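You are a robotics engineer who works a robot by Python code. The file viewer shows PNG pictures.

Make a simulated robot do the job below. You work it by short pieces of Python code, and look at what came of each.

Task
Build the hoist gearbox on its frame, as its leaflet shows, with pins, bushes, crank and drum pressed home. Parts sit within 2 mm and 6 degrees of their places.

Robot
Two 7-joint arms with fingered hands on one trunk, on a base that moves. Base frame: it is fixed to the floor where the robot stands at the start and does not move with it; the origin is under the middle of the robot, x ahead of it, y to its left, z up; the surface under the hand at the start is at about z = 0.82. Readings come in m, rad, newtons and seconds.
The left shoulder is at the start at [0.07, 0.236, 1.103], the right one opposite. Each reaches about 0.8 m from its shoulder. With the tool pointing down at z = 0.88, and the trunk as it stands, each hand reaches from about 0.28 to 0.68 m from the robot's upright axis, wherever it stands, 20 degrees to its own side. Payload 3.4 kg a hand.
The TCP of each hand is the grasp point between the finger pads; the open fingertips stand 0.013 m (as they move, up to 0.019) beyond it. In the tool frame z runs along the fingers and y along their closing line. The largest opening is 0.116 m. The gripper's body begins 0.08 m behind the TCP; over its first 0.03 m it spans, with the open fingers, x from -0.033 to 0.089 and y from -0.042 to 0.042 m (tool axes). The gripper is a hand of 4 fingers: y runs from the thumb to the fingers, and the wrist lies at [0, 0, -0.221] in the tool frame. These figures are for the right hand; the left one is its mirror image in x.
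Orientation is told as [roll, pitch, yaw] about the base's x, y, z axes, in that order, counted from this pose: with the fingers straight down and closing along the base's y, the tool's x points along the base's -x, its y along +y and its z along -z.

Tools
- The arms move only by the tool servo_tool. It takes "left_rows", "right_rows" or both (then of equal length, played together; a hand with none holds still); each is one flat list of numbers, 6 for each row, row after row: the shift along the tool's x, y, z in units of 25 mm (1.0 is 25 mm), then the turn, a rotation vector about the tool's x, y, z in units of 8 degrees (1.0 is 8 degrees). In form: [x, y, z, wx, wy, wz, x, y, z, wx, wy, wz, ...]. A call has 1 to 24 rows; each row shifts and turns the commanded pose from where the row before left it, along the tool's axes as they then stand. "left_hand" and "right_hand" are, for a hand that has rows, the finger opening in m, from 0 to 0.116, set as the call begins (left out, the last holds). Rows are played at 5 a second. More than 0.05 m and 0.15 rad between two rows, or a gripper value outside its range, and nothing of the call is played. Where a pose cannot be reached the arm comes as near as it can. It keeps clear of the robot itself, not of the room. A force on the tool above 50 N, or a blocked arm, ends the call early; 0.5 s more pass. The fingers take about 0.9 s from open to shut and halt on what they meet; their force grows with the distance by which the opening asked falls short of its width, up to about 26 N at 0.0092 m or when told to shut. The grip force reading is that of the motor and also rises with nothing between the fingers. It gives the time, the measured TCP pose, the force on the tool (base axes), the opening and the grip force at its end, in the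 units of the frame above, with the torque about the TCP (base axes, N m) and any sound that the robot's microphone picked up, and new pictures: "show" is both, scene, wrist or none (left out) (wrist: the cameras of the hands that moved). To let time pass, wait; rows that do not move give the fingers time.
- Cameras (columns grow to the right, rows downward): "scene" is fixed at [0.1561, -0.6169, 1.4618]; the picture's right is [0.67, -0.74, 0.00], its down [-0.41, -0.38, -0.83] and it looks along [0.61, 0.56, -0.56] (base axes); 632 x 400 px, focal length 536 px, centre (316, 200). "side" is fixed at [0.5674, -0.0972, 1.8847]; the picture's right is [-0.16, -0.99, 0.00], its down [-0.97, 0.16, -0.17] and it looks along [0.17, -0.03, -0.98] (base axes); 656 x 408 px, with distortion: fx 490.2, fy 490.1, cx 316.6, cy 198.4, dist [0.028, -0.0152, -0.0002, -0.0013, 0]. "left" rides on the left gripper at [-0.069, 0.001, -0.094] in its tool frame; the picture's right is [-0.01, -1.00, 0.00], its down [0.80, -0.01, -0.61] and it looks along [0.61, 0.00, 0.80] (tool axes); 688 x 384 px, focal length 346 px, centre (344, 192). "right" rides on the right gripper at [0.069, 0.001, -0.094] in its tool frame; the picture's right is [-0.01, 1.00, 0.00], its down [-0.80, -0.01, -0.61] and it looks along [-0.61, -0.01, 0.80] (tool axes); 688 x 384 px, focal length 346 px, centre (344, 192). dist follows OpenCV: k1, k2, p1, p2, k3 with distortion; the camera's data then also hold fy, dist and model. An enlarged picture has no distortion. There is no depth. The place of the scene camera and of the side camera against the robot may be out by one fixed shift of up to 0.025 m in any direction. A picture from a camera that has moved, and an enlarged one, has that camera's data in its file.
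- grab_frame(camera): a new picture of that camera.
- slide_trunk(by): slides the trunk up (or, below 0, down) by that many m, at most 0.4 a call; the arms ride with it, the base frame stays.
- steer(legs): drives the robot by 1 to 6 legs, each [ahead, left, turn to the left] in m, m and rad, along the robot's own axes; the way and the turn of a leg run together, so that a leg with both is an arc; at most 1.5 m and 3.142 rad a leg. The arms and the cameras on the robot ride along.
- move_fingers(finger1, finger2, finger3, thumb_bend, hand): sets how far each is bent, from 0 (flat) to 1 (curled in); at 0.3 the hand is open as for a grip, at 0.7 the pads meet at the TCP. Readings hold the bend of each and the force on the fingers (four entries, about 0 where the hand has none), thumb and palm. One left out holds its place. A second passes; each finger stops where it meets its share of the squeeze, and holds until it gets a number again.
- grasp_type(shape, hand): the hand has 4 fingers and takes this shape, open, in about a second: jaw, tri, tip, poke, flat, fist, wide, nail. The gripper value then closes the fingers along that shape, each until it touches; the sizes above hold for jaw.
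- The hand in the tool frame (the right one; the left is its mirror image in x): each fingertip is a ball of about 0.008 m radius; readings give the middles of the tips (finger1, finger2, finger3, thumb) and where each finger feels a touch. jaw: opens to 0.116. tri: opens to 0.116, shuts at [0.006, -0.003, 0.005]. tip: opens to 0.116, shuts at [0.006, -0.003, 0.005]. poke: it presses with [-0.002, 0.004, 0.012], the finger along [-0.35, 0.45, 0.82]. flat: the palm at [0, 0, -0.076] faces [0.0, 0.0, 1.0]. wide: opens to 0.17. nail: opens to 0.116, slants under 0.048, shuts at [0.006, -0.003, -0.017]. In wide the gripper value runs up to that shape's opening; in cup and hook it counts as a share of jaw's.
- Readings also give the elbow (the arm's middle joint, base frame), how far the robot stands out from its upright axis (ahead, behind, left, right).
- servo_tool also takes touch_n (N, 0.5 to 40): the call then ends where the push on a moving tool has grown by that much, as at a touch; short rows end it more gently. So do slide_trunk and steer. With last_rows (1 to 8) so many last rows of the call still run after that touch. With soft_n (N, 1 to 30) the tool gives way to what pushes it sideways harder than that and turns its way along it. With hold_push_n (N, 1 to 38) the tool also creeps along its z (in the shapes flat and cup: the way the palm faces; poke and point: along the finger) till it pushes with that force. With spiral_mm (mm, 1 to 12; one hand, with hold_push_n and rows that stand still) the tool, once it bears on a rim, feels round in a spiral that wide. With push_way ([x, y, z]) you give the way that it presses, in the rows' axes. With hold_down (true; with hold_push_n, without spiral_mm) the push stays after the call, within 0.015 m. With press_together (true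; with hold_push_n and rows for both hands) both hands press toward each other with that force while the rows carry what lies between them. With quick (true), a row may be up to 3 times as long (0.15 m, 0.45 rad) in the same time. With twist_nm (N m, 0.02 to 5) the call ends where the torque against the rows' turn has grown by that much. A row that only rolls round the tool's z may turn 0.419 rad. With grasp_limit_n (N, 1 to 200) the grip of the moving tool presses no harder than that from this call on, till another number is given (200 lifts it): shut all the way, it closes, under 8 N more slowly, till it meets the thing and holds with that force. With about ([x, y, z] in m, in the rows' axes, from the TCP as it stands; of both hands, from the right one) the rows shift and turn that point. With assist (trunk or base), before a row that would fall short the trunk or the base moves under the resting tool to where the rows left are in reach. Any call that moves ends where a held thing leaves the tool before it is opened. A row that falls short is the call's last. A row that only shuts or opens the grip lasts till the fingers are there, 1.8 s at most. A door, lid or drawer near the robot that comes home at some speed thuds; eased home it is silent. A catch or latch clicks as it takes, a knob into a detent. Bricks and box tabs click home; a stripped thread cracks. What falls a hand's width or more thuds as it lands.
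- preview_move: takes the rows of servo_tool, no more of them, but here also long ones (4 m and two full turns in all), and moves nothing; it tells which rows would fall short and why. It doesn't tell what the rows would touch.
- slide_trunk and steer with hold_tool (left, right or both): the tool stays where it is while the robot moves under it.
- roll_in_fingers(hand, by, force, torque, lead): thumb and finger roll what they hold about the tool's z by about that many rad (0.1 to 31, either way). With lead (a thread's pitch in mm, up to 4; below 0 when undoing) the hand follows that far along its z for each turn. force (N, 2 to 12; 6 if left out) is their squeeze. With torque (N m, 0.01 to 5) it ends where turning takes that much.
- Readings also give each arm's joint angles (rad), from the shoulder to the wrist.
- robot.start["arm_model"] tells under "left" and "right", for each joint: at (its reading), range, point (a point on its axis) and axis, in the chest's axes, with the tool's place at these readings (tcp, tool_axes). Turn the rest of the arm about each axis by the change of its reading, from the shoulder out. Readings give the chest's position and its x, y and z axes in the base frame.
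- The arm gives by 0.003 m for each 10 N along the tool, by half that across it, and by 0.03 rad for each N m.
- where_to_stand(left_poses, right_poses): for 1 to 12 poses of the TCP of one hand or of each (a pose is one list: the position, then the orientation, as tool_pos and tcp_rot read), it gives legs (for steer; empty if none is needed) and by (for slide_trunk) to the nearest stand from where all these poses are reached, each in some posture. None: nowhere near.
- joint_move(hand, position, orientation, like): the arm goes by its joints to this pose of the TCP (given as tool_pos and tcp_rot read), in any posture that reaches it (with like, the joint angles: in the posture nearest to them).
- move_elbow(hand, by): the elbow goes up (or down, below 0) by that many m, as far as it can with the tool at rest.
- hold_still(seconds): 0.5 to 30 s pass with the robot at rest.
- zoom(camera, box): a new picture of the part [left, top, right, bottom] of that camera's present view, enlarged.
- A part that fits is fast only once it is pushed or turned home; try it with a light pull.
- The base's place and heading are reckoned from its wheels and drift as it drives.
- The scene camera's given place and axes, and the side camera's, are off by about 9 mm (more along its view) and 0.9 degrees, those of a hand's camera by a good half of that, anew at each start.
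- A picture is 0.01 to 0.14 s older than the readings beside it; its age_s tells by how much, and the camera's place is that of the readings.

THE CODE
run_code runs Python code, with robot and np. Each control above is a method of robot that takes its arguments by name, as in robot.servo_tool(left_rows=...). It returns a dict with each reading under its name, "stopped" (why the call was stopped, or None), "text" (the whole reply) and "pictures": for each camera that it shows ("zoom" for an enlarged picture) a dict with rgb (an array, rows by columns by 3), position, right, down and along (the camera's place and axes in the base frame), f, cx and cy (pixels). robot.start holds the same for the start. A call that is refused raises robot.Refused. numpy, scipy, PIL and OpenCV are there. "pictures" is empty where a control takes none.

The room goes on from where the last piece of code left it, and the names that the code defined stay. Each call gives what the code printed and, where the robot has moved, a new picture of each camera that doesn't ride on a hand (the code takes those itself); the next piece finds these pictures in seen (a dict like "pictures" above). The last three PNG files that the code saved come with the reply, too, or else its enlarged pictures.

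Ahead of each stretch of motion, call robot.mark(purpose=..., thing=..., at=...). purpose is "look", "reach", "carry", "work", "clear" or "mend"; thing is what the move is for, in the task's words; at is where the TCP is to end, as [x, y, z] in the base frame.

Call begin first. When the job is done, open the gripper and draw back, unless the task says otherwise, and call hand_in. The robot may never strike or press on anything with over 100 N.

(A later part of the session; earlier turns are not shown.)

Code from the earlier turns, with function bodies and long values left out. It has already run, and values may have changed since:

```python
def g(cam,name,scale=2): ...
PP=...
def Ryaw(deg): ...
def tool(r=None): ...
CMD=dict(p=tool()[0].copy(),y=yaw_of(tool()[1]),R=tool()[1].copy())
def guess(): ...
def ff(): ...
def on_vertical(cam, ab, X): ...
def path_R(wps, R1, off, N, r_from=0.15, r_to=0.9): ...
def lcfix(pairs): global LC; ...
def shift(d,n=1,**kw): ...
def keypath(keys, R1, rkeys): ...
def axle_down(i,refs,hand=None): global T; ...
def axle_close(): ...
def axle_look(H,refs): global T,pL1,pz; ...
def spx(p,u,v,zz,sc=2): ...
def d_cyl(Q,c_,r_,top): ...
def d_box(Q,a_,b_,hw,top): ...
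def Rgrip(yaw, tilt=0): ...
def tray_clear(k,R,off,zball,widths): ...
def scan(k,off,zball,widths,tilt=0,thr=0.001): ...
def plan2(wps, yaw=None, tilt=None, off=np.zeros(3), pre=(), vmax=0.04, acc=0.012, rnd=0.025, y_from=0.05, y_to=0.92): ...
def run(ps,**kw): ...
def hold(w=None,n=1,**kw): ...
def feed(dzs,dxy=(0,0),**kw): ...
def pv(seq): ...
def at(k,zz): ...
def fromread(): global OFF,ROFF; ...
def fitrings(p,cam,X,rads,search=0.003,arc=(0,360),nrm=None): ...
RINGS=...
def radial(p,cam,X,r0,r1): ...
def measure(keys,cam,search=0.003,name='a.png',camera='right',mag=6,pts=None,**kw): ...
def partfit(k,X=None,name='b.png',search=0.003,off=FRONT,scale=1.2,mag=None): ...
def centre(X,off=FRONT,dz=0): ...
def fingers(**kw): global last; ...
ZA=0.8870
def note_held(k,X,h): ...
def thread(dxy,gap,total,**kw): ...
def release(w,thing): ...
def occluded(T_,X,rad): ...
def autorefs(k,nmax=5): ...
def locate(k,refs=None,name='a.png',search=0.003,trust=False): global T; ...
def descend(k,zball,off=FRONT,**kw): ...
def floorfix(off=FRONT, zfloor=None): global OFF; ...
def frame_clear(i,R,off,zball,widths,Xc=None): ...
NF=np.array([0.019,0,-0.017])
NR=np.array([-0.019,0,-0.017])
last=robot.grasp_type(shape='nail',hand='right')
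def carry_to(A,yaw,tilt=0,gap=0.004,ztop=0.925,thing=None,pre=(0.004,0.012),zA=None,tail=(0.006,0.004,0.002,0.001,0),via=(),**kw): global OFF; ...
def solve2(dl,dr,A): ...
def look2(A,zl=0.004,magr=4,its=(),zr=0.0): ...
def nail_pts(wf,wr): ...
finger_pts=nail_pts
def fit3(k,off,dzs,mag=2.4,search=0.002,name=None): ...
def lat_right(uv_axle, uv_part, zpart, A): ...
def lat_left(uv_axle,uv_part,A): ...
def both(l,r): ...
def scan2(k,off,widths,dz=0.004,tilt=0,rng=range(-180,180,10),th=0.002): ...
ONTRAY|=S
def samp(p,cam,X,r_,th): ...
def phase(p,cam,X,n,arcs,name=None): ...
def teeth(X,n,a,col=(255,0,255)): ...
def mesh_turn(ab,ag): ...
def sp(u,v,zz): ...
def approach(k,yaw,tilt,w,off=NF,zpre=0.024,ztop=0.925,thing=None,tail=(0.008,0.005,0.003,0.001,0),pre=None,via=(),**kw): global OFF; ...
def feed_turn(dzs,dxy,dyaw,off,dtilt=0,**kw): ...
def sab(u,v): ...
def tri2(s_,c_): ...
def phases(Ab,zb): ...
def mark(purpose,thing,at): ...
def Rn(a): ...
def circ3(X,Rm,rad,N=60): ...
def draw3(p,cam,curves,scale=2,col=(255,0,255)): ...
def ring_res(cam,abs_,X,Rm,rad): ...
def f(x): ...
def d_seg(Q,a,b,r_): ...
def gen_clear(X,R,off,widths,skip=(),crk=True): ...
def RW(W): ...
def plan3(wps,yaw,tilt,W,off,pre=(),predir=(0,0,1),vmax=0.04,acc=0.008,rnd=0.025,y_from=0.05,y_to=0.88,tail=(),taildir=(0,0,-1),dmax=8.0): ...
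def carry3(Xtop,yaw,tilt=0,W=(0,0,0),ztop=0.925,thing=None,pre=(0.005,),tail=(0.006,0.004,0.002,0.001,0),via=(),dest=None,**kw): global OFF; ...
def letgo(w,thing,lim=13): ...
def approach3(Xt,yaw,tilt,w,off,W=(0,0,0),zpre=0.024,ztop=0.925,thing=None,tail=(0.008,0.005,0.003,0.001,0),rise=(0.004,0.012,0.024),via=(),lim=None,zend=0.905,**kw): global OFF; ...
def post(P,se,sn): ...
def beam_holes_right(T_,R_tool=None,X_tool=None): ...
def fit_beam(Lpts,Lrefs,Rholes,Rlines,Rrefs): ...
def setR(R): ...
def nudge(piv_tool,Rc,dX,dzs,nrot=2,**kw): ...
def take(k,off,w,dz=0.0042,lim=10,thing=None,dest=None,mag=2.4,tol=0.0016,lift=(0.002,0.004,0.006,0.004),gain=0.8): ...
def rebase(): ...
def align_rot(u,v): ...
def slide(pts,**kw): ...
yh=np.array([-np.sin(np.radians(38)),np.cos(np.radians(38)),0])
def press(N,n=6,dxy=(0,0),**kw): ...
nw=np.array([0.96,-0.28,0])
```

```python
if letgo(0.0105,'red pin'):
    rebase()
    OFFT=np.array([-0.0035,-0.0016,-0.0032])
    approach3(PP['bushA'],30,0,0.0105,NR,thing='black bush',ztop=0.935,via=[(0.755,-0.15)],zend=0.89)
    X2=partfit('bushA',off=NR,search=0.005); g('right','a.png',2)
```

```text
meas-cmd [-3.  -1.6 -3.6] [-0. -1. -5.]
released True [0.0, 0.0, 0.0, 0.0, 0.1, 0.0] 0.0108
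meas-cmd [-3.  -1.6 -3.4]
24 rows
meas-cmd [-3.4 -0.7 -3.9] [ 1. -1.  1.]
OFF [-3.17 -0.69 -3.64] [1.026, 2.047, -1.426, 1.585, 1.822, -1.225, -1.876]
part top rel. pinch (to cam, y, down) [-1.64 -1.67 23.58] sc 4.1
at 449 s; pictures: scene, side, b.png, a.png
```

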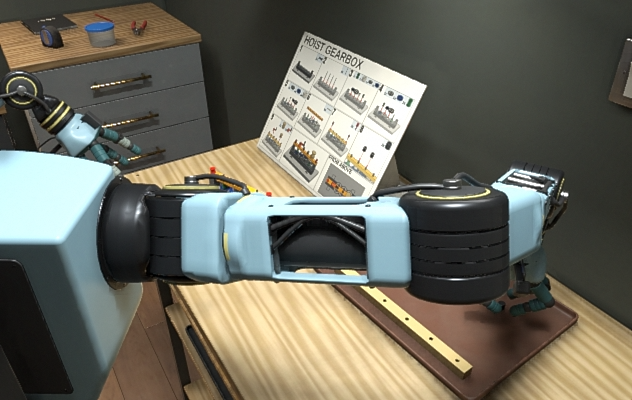

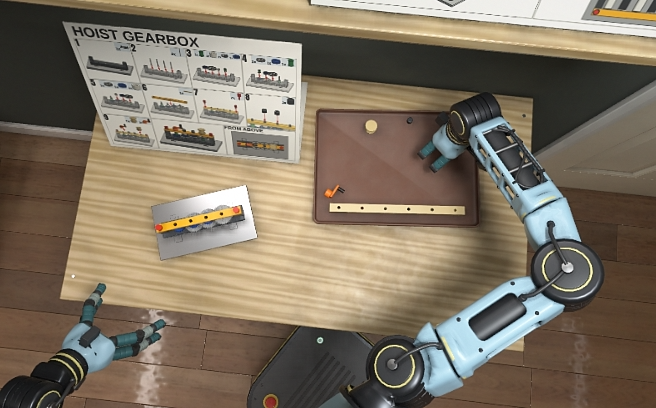

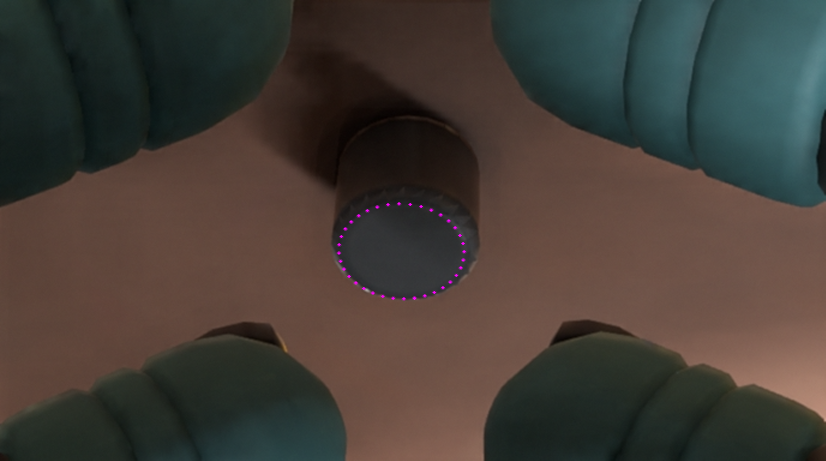

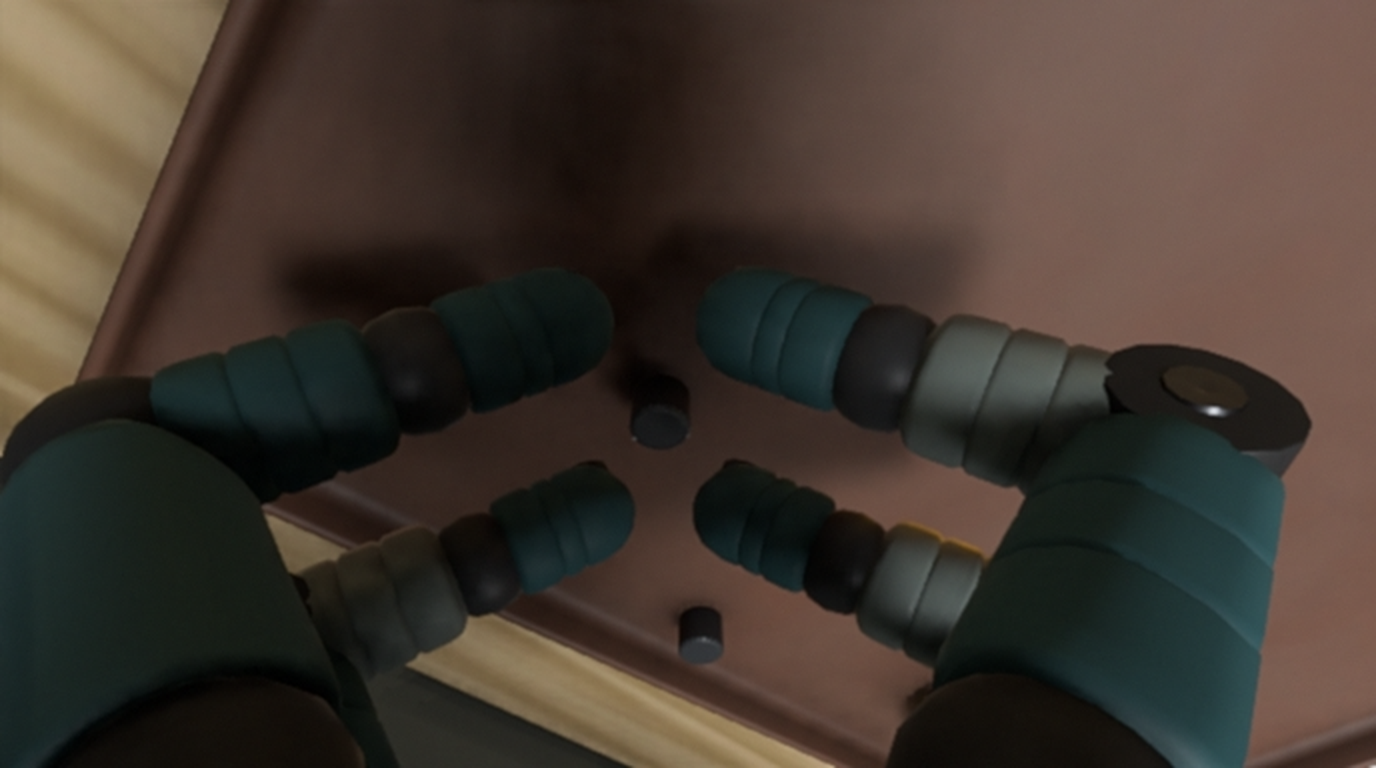

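```python
PP['bushA']=X2+Ryaw(30)@np.array([0.0002,0.0003,0])
descend('bushA',PP['bushA'][2]+0.0045,NR,quiet=True)
X2=partfit('bushA',off=NR,search=0.002,mag=6,scale=2); print(ff(),last['right_force'])
```

```text
move [  1.93  -0.47 -19.08]
meas-cmd [-5.4 -1.2 -2.1] [ 1. -0.  1.]
part top rel. pinch (to cam, y, down) [-0.43  0.07  4.5 ] sc 4.3
[0.0, 0.0, 0.1, 0.1, 0.0, 0.1] [-0.6, 0.2, 0.3]
at 451 s; pictures: scene, side, b.png
```

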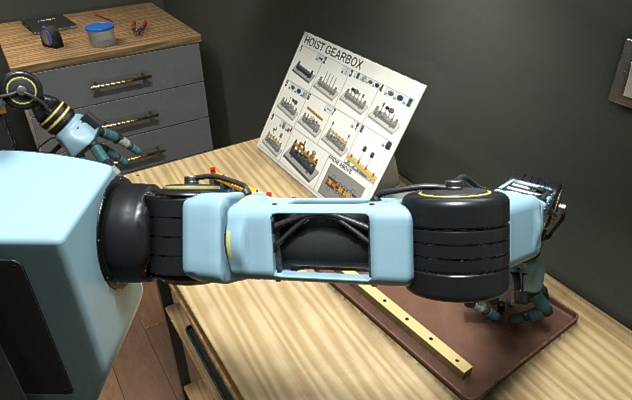

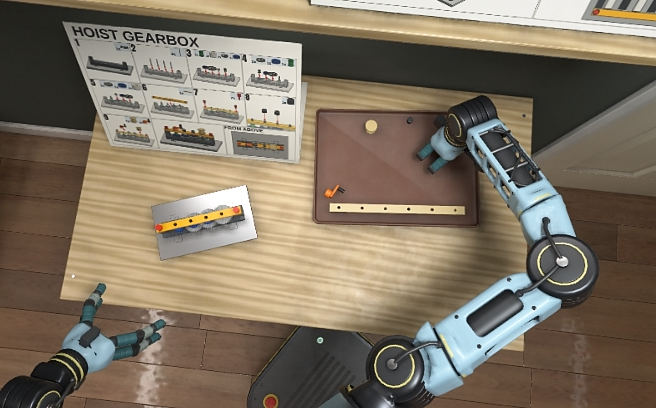

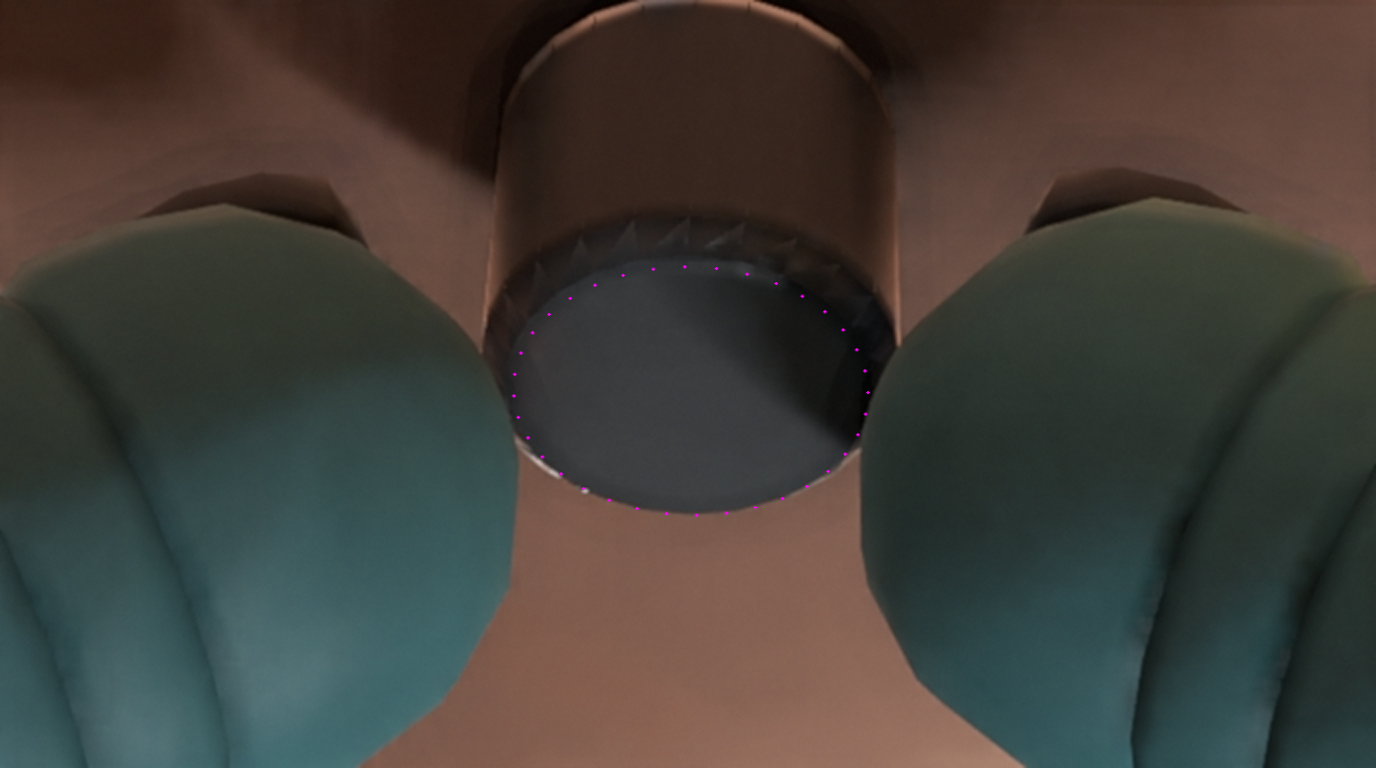

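```python
T_=guess(); v=(X2-(T_[0]+T_[1]@NR))[:2]
feed([0,0,0,0],dxy=0.5*v,hand=0.0,grasp_limit_n=6)
destA2=at('A2',0.881)-Rgrip(38)@np.array([-0.019,0,0])
mark('carry','black bush',destA2)
feed([-0.002,-0.004,-0.006,-0.004])
top=fit3('bushA',np.array([-0.019,0,0]),[-0.012,-0.011,-0.010],mag=4.5,name='b.png')
```

```text
clock: 452.0 ; tool_pos: [0.7885, -0.4181, 0.8235] ; tcp_rot: [-0.001, -0.005, 0.522] ; force: [-0.2, 0.2, 4.5] ; mean force: [-0.35, -0.86, 3.4] ; moment: [0.04, -0.07, -0.03] ; width: 0.0004 ; grasp_force: 6.5 ; finger forces: [0.0, 7.6, 8.1, 0.0, 0.0, 0.0] ; fingertips: [[0.0192, 0.0054, -0.0187], [-0.0188, 0.0104, -0.0176], [-0.0191, -0.0088, -0.018], [0.0196, -0.0063, -0.0182]] ; touch: [-, [-0.0195, 0.0066, -0.0096], [-0.0187, -0.0062, -0.0096], -] ; joint angles: [1.021, 2.018, -1.47, 1.562, 1.822, -1.175, -1.881] ; right joints allow a turn about the tool's z of: [4.887, -1.047]
meas-cmd [-4.3 -1.1 -1.4] [ 2. -5. -2.]
clock: 453.3 ; tool_pos: [0.7885, -0.4185, 0.8365] ; tcp_rot: [-0.001, 0.0, 0.523] ; force: [0.4, -0.5, -0.1] ; moment: [0.01, -0.02, 0.02] ; width: 0.0004 ; grasp_force: 6.6 ; finger forces: [0.0, 5.9, 5.9, 0.0, 0.0, 0.1] ; fingertips: [[0.0192, 0.0054, -0.0187], [-0.0191, 0.0099, -0.0171], [-0.0186, -0.0087, -0.0168], [0.0196, -0.0063, -0.0182]] ; touch: [-, [-0.0192, 0.0055, -0.0089], [-0.0191, -0.0057, -0.0092], -] ; joint angles: [1.021, 2.039, -1.431, 1.576, 1.822, -1.216, -1.878] ; right joints allow a turn about the tool's z of: [5.411, -1.047]
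meas-cmd [-4.3 -1.5 -4.4] [-1. -0. -1.]
-12.0 [-18.11   0.2  -12.  ] 2.33
-11.0 [-16.92   0.43 -11.  ] 2.47
-10.0 [-17.87  -0.35 -10.  ] 2.47
at 453 s; pictures: scene, side, b.png
```

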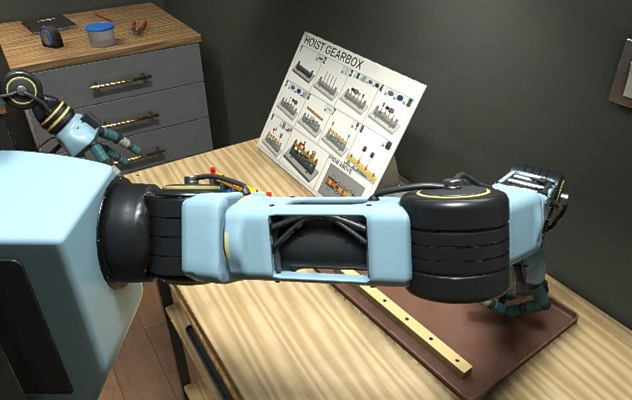

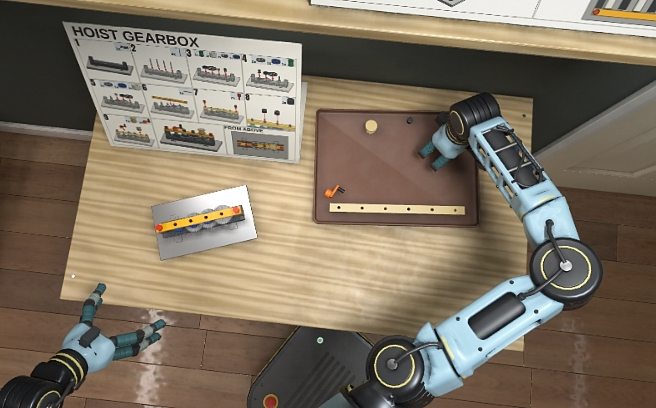

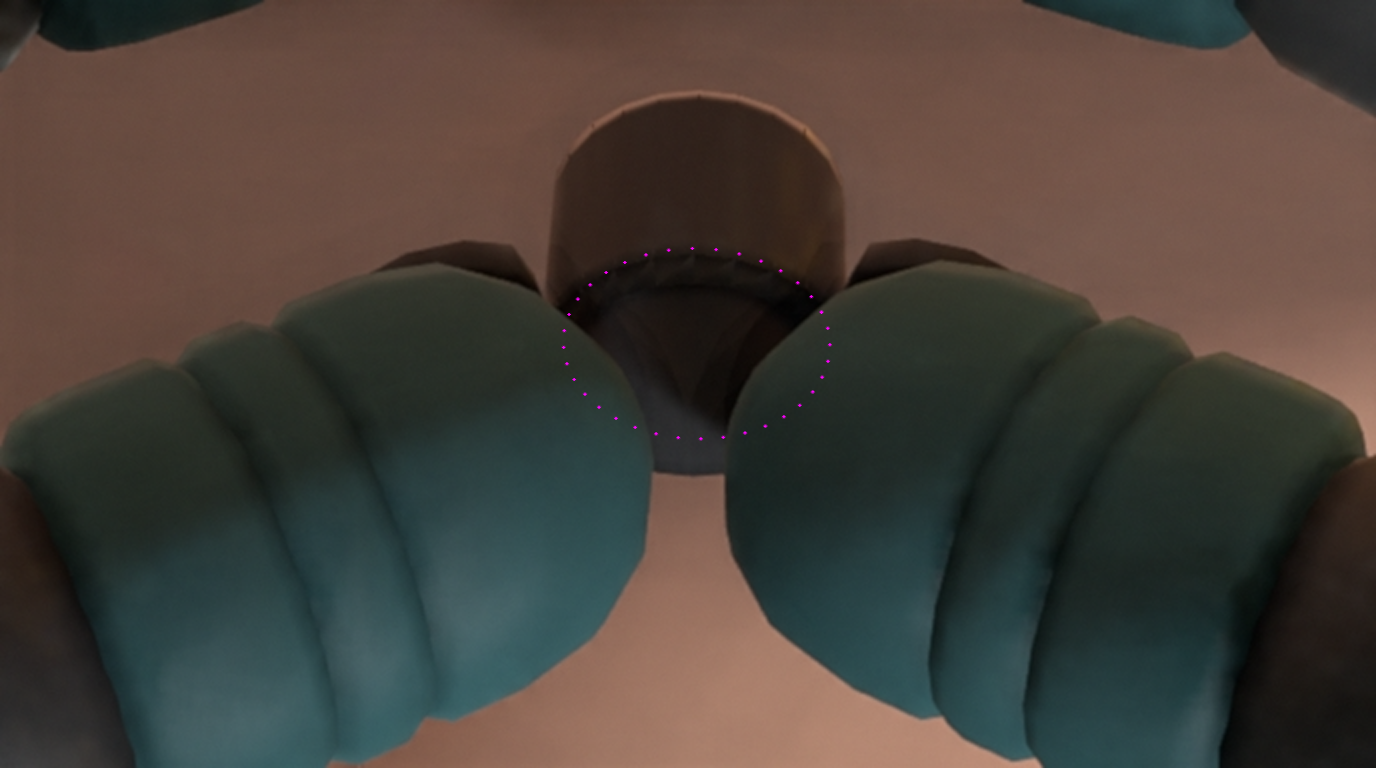

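```python
ONTRAY.discard('bushA')
HELD={'k':'bush','top':np.array([-0.0189,0.0004,-0.011]),'h':0.011,'bot':np.array([-0.0189,0.0004,0.0])}
OFFF=np.array([-0.001,-0.0008,-0.0034])
carry3(at('A2',ZA+0.011+0.004),38,ztop=0.93,thing='black bush',via=[(0.755,-0.15)],dest=destA2)
T_=guess()
look2('A2',zl=0.006,magr=5,its=[(PP['A2'],0.0024,(255,0,255)),(T_[0]+T_[1]@HELD['bot'],0.0062,(0,255,0))])
```

```text
25 rows
clock: 458.7 ; tool_pos: [0.7055, 0.1264, 0.8918] ; tcp_rot: [0.0, 0.0, 0.661] ; force: [0.2, 0.0, 0.2] ; mean force: [0.05, 0.28, 0.1] ; moment: [-0.02, 0.0, -0.04] ; width: 0.0004 ; grasp_force: 6.2 ; finger forces: [0.0, 5.5, 5.4, 0.0, 0.0, 0.0] ; fingertips: [[0.0192, 0.0054, -0.0187], [-0.0192, 0.009, -0.0173], [-0.0186, -0.0087, -0.0168], [0.0196, -0.0063, -0.0182]] ; touch: [-, [-0.0197, 0.0055, -0.0091], [-0.0193, -0.0064, -0.0087], -] ; joint angles: [1.316, 0.675, -1.197, 1.562, 1.363, -1.777, -0.696] ; right joints allow a turn about the tool's z of: [3.665, -2.269]
meas-cmd [-2.1  0.4 -2.6] [ 0.  0. -2.]
OFF [-1.5   0.34 -2.87]
at 459 s; pictures: scene, side, a.png, b.png
```

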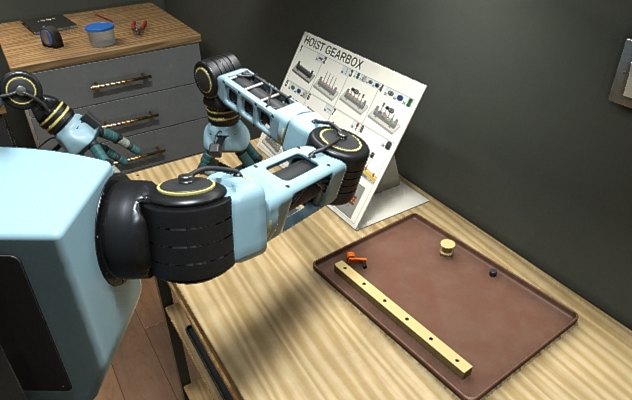

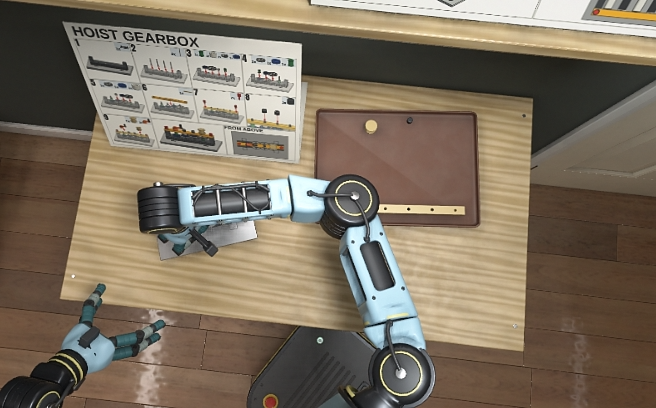

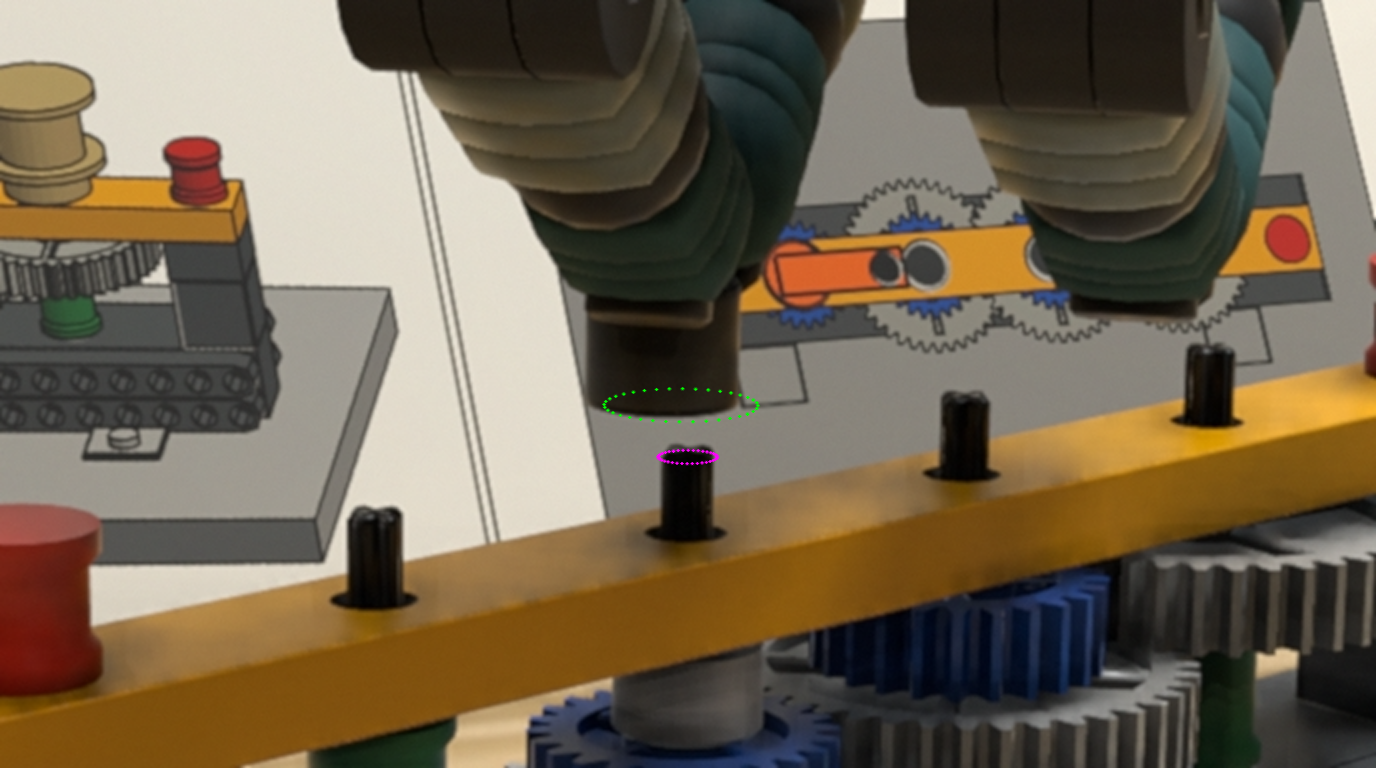

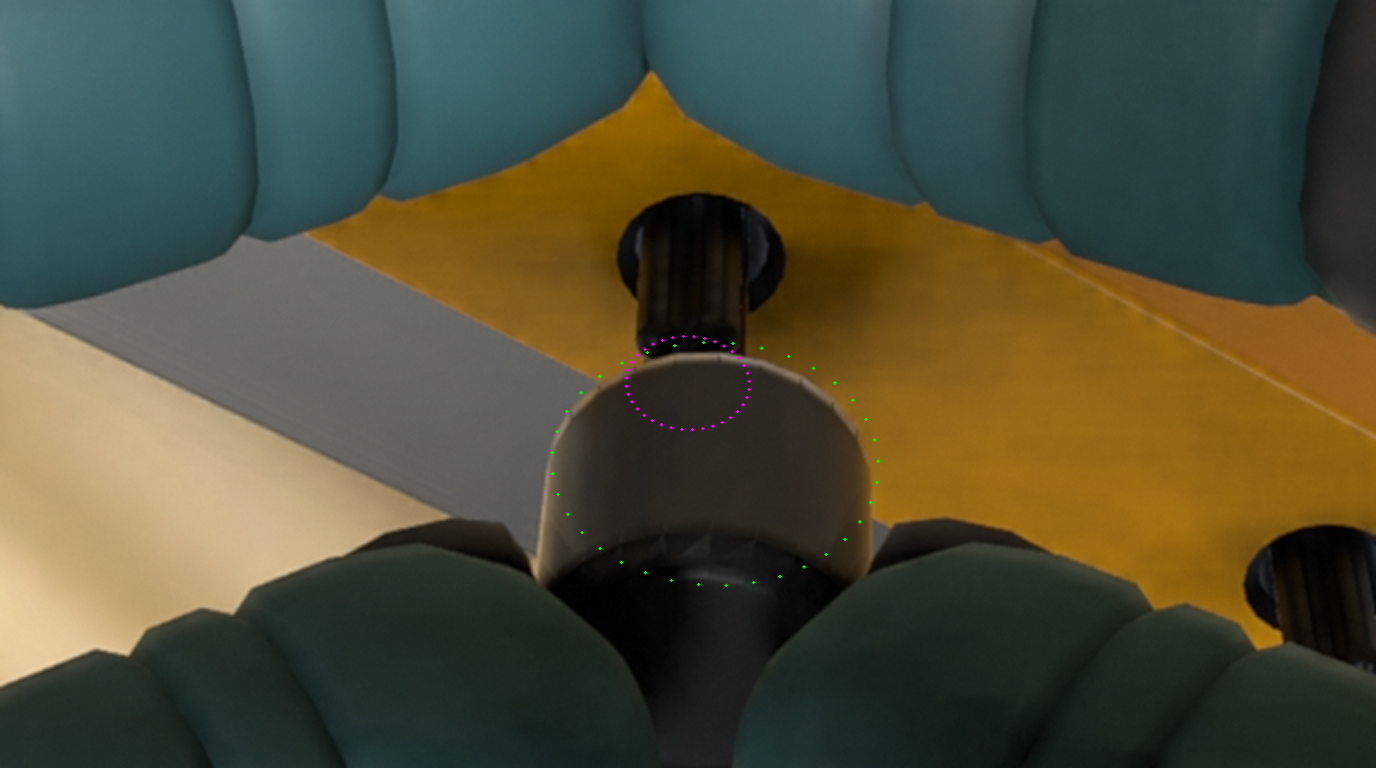

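```python
l=lat_left((688,452),(663,398),'A2'); r_=lat_right((691,375),(707,475),ZA+0.0048,'A2'); d=both(l,r_)
mark('work','black bush',destA2)
feed([0.0007,0.001,0.001,0.0003],dxy=d*0.9,touch_n=3)
look2('A2',zl=0.006,magr=5)
```

```text
left: axle z 0.8874 side 0.06 ; part z 0.8918 side -1.98 ; gap 4.47
want left 2.04 right -0.77
dxy [-1.15 -1.7 ]
clock: 459.7 ; tool_pos: [0.7038, 0.1244, 0.8885] ; tcp_rot: [0.0, 0.0, 0.659] ; force: [0.1, 0.1, -0.1] ; moment: [0.01, 0.0, -0.01] ; width: 0.0004 ; grasp_force: 5.6 ; finger forces: [0.0, 5.5, 5.4, 0.1, 0.1, 0.0] ; fingertips: [[0.0192, 0.0054, -0.0187], [-0.0192, 0.009, -0.0173], [-0.0186, -0.0087, -0.0168], [0.0196, -0.0063, -0.0182]] ; touch: [-, [-0.0202, 0.0063, -0.009], [-0.0196, -0.0057, -0.0091], -] ; joint angles: [1.309, 0.682, -1.197, 1.574, 1.361, -1.773, -0.693] ; right joints allow a turn about the tool's z of: [3.665, -2.269]
meas-cmd [-2.8 -0.1 -2.9] [ 0.  0. -4.]
at 460 s; pictures: scene, side, a.png, b.png
```

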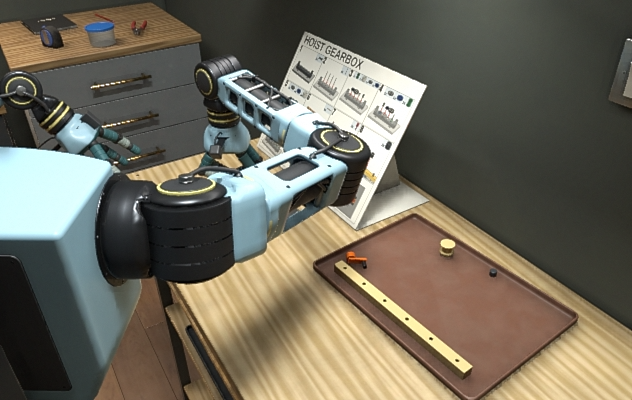

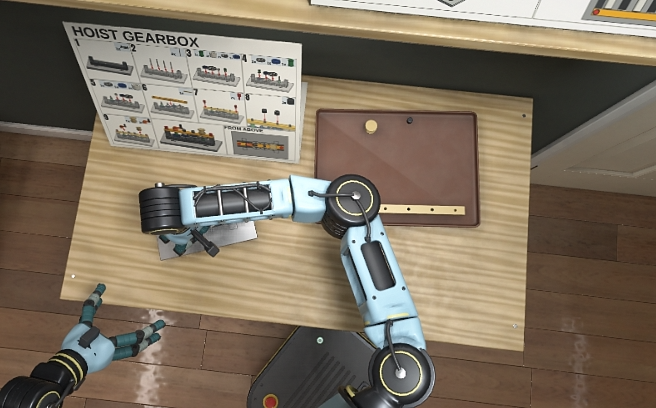

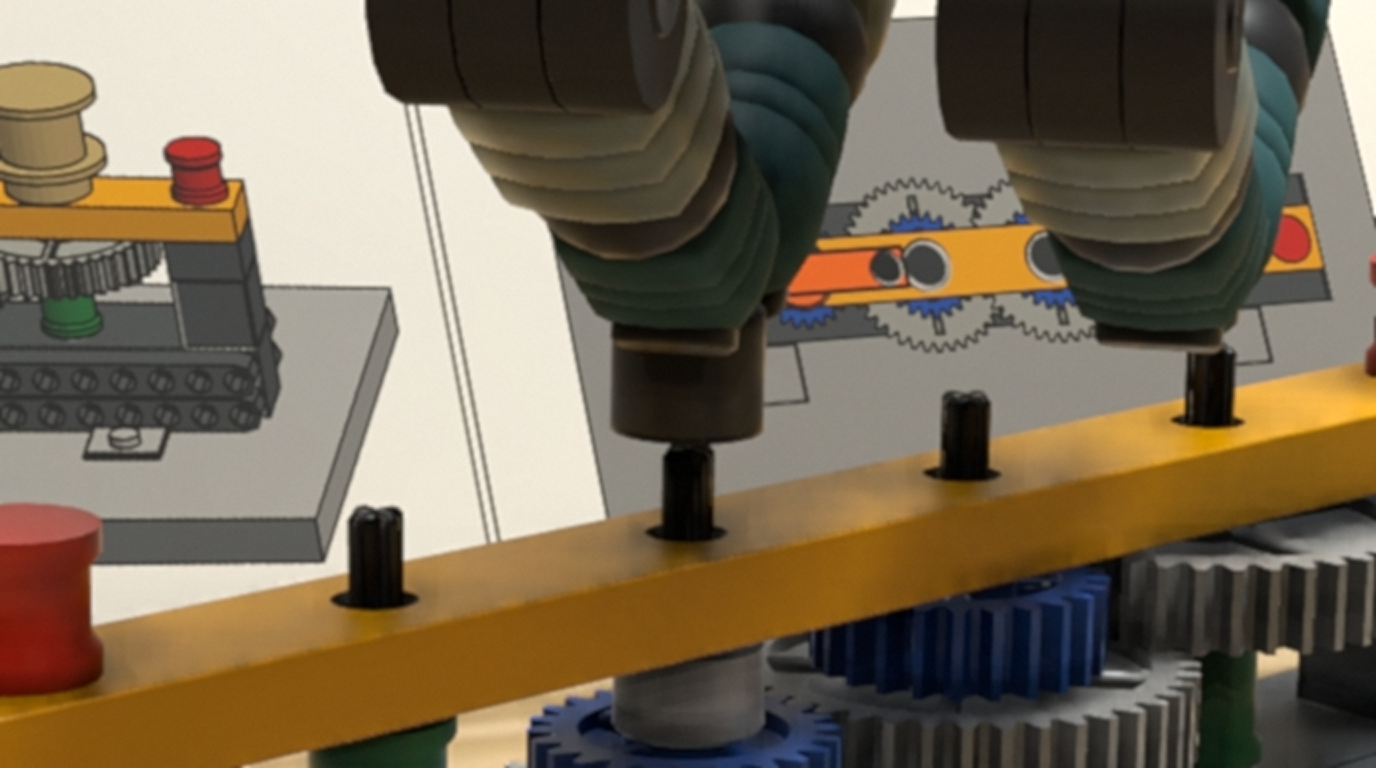

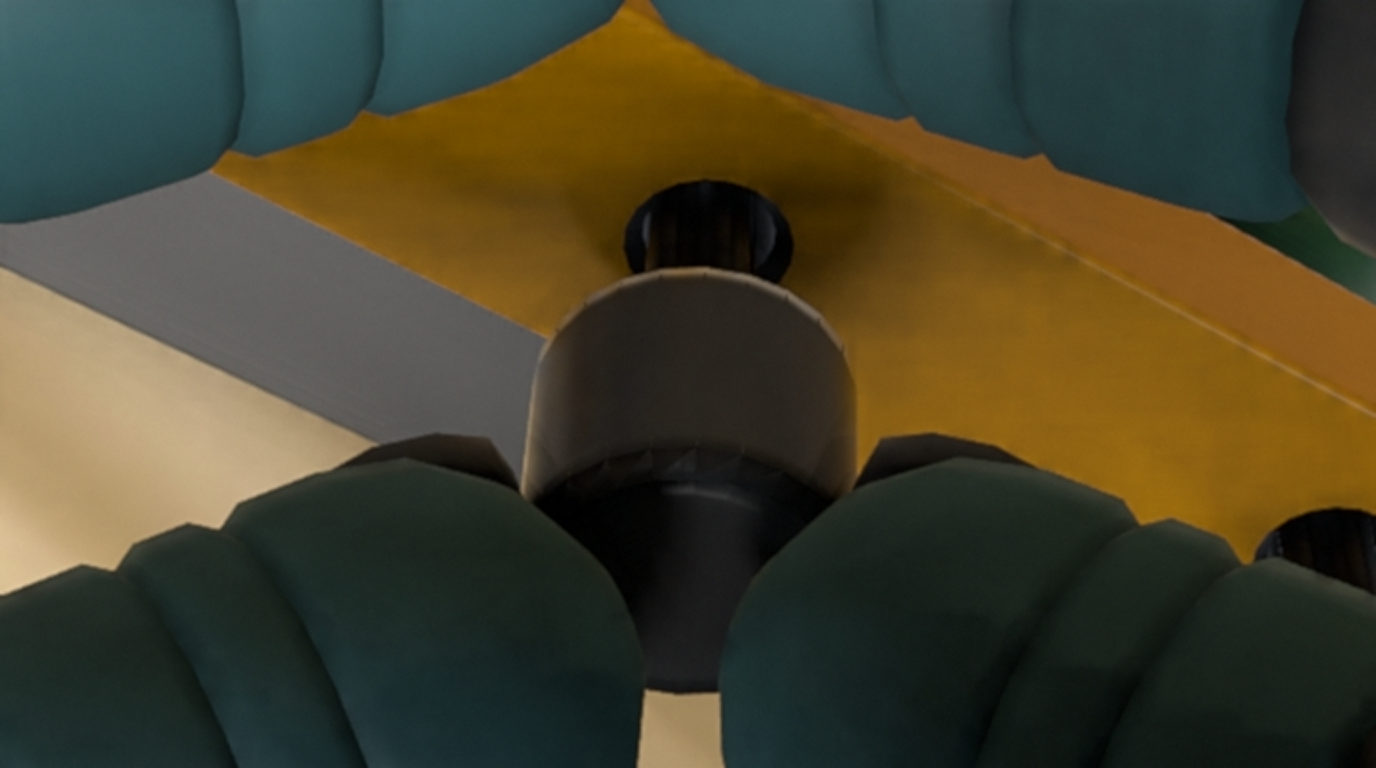

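```python
feed([0.0008]*4+[0.001]*6,dxy=yh[:2]*0.0002,touch_n=3)
look2('A2',zl=0.006,magr=5)
```

```text
clock: 462.5 ; tool_pos: [0.7034, 0.1235, 0.882] ; tcp_rot: [0.0, -0.002, 0.661] ; force: [-0.8, -0.1, 0.7] ; moment: [0.02, -0.03, -0.02] ; width: 0.0004 ; grasp_force: 6.6 ; finger forces: [0.0, 6.3, 6.4, 0.0, 0.1, 0.0] ; fingertips: [[0.0192, 0.0054, -0.0187], [-0.0192, 0.009, -0.0173], [-0.0186, -0.0087, -0.0168], [0.0196, -0.0063, -0.0182]] ; touch: [-, [-0.0199, 0.0061, -0.0096], [-0.0195, -0.0064, -0.0092], -] ; joint angles: [1.295, 0.684, -1.203, 1.573, 1.351, -1.756, -0.695] ; right joints allow a turn about the tool's z of: [3.665, -2.269] ; heard: snap ; stopped in row 10 (right hand): the force on the tool changed by as much as was asked; the commanded pose now lies on the row's line, as far along as the tool got
meas-cmd [-3.1 -1.1 -0.2] [ 1. -2. -2.]
at 462 s; pictures: scene, side, a.png, b.png
```

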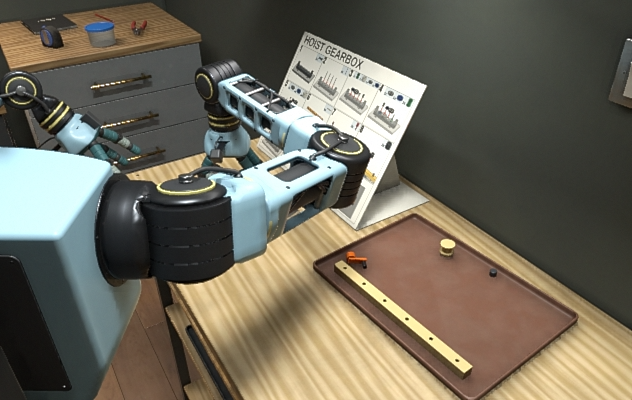

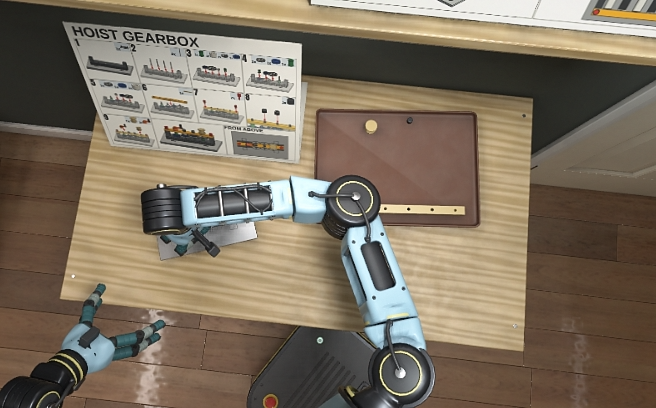

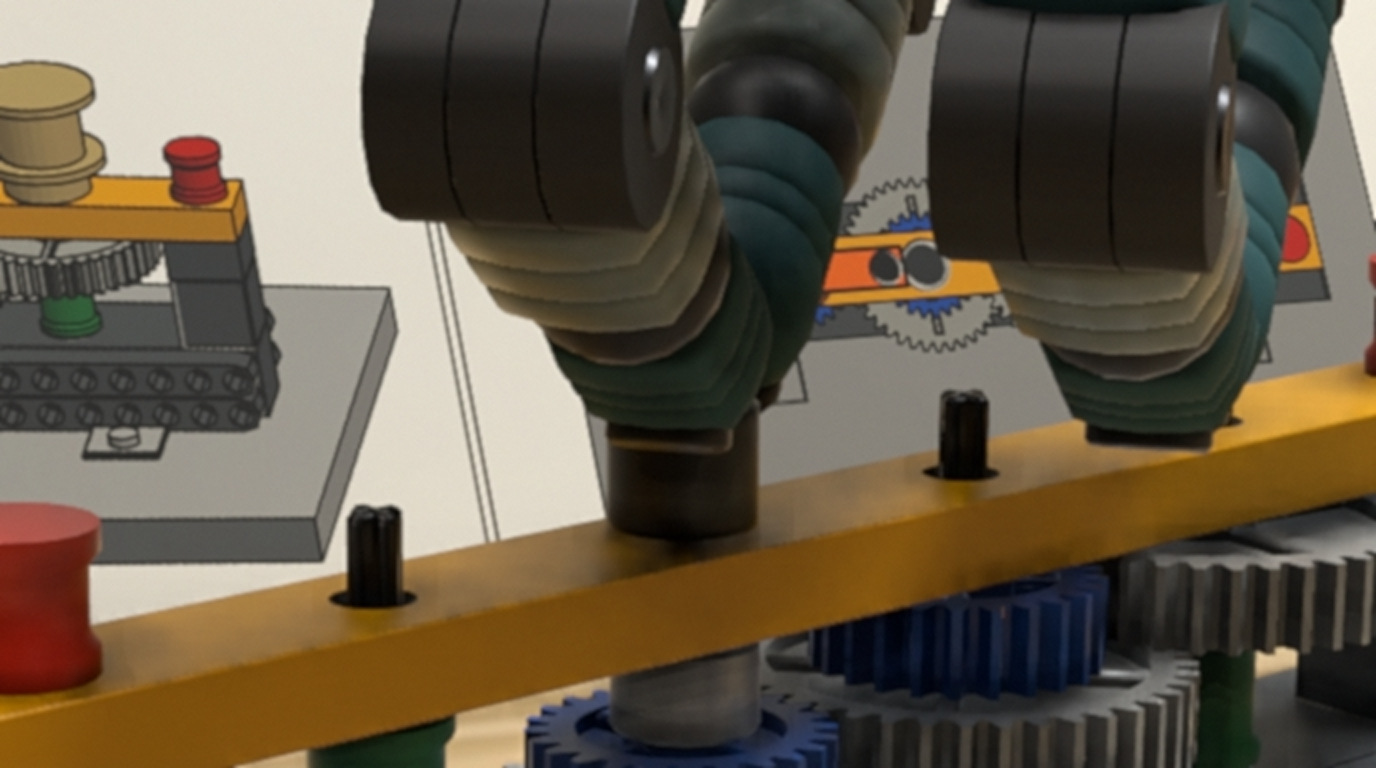

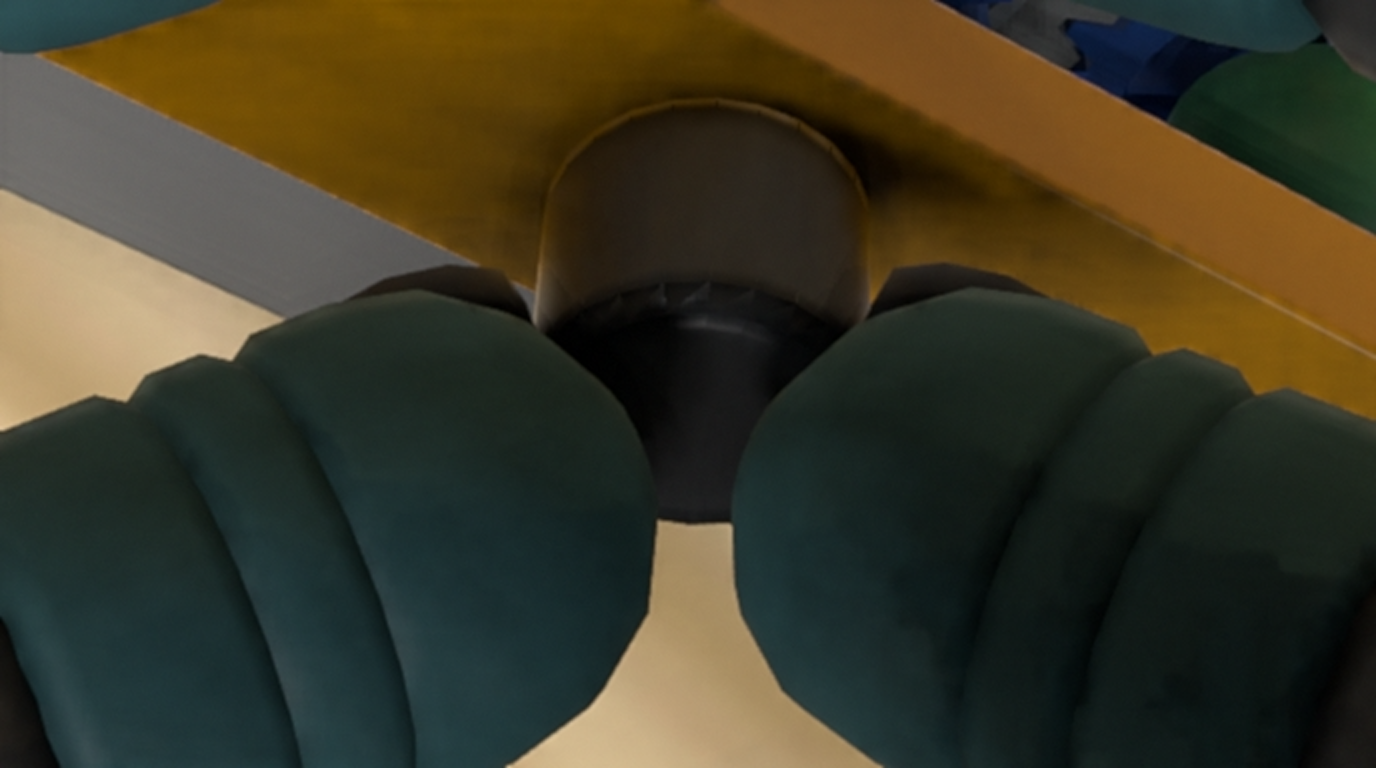

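```python
press(10,n=5)
look2('A2',zl=0.006,magr=5)
```

```text
clock: 463.6 ; tool_pos: [0.7049, 0.1249, 0.8816] ; tcp_rot: [-0.003, -0.007, 0.659] ; force: [0.2, -0.1, 9.0] ; mean force: [0.08, -0.3, 6.42] ; moment: [0.07, -0.13, 0.0] ; width: 0.0004 ; grasp_force: 6.2 ; finger forces: [0.0, 9.2, 9.8, 0.1, 0.0, 0.0] ; fingertips: [[0.0192, 0.0054, -0.0187], [-0.0199, 0.0094, -0.0188], [-0.0187, -0.0087, -0.0179], [0.0196, -0.0063, -0.0182]] ; touch: [-, [-0.0201, 0.0063, -0.0103], [-0.0187, -0.0059, -0.0102], -] ; joint angles: [1.292, 0.686, -1.203, 1.576, 1.346, -1.751, -0.695] ; right joints allow a turn about the tool's z of: [3.84, -2.269]
meas-cmd [-1.6  0.3 -0.6] [ 2. -7. -4.]
sank 0.40
at 464 s; pictures: scene, side, a.png, b.png
```

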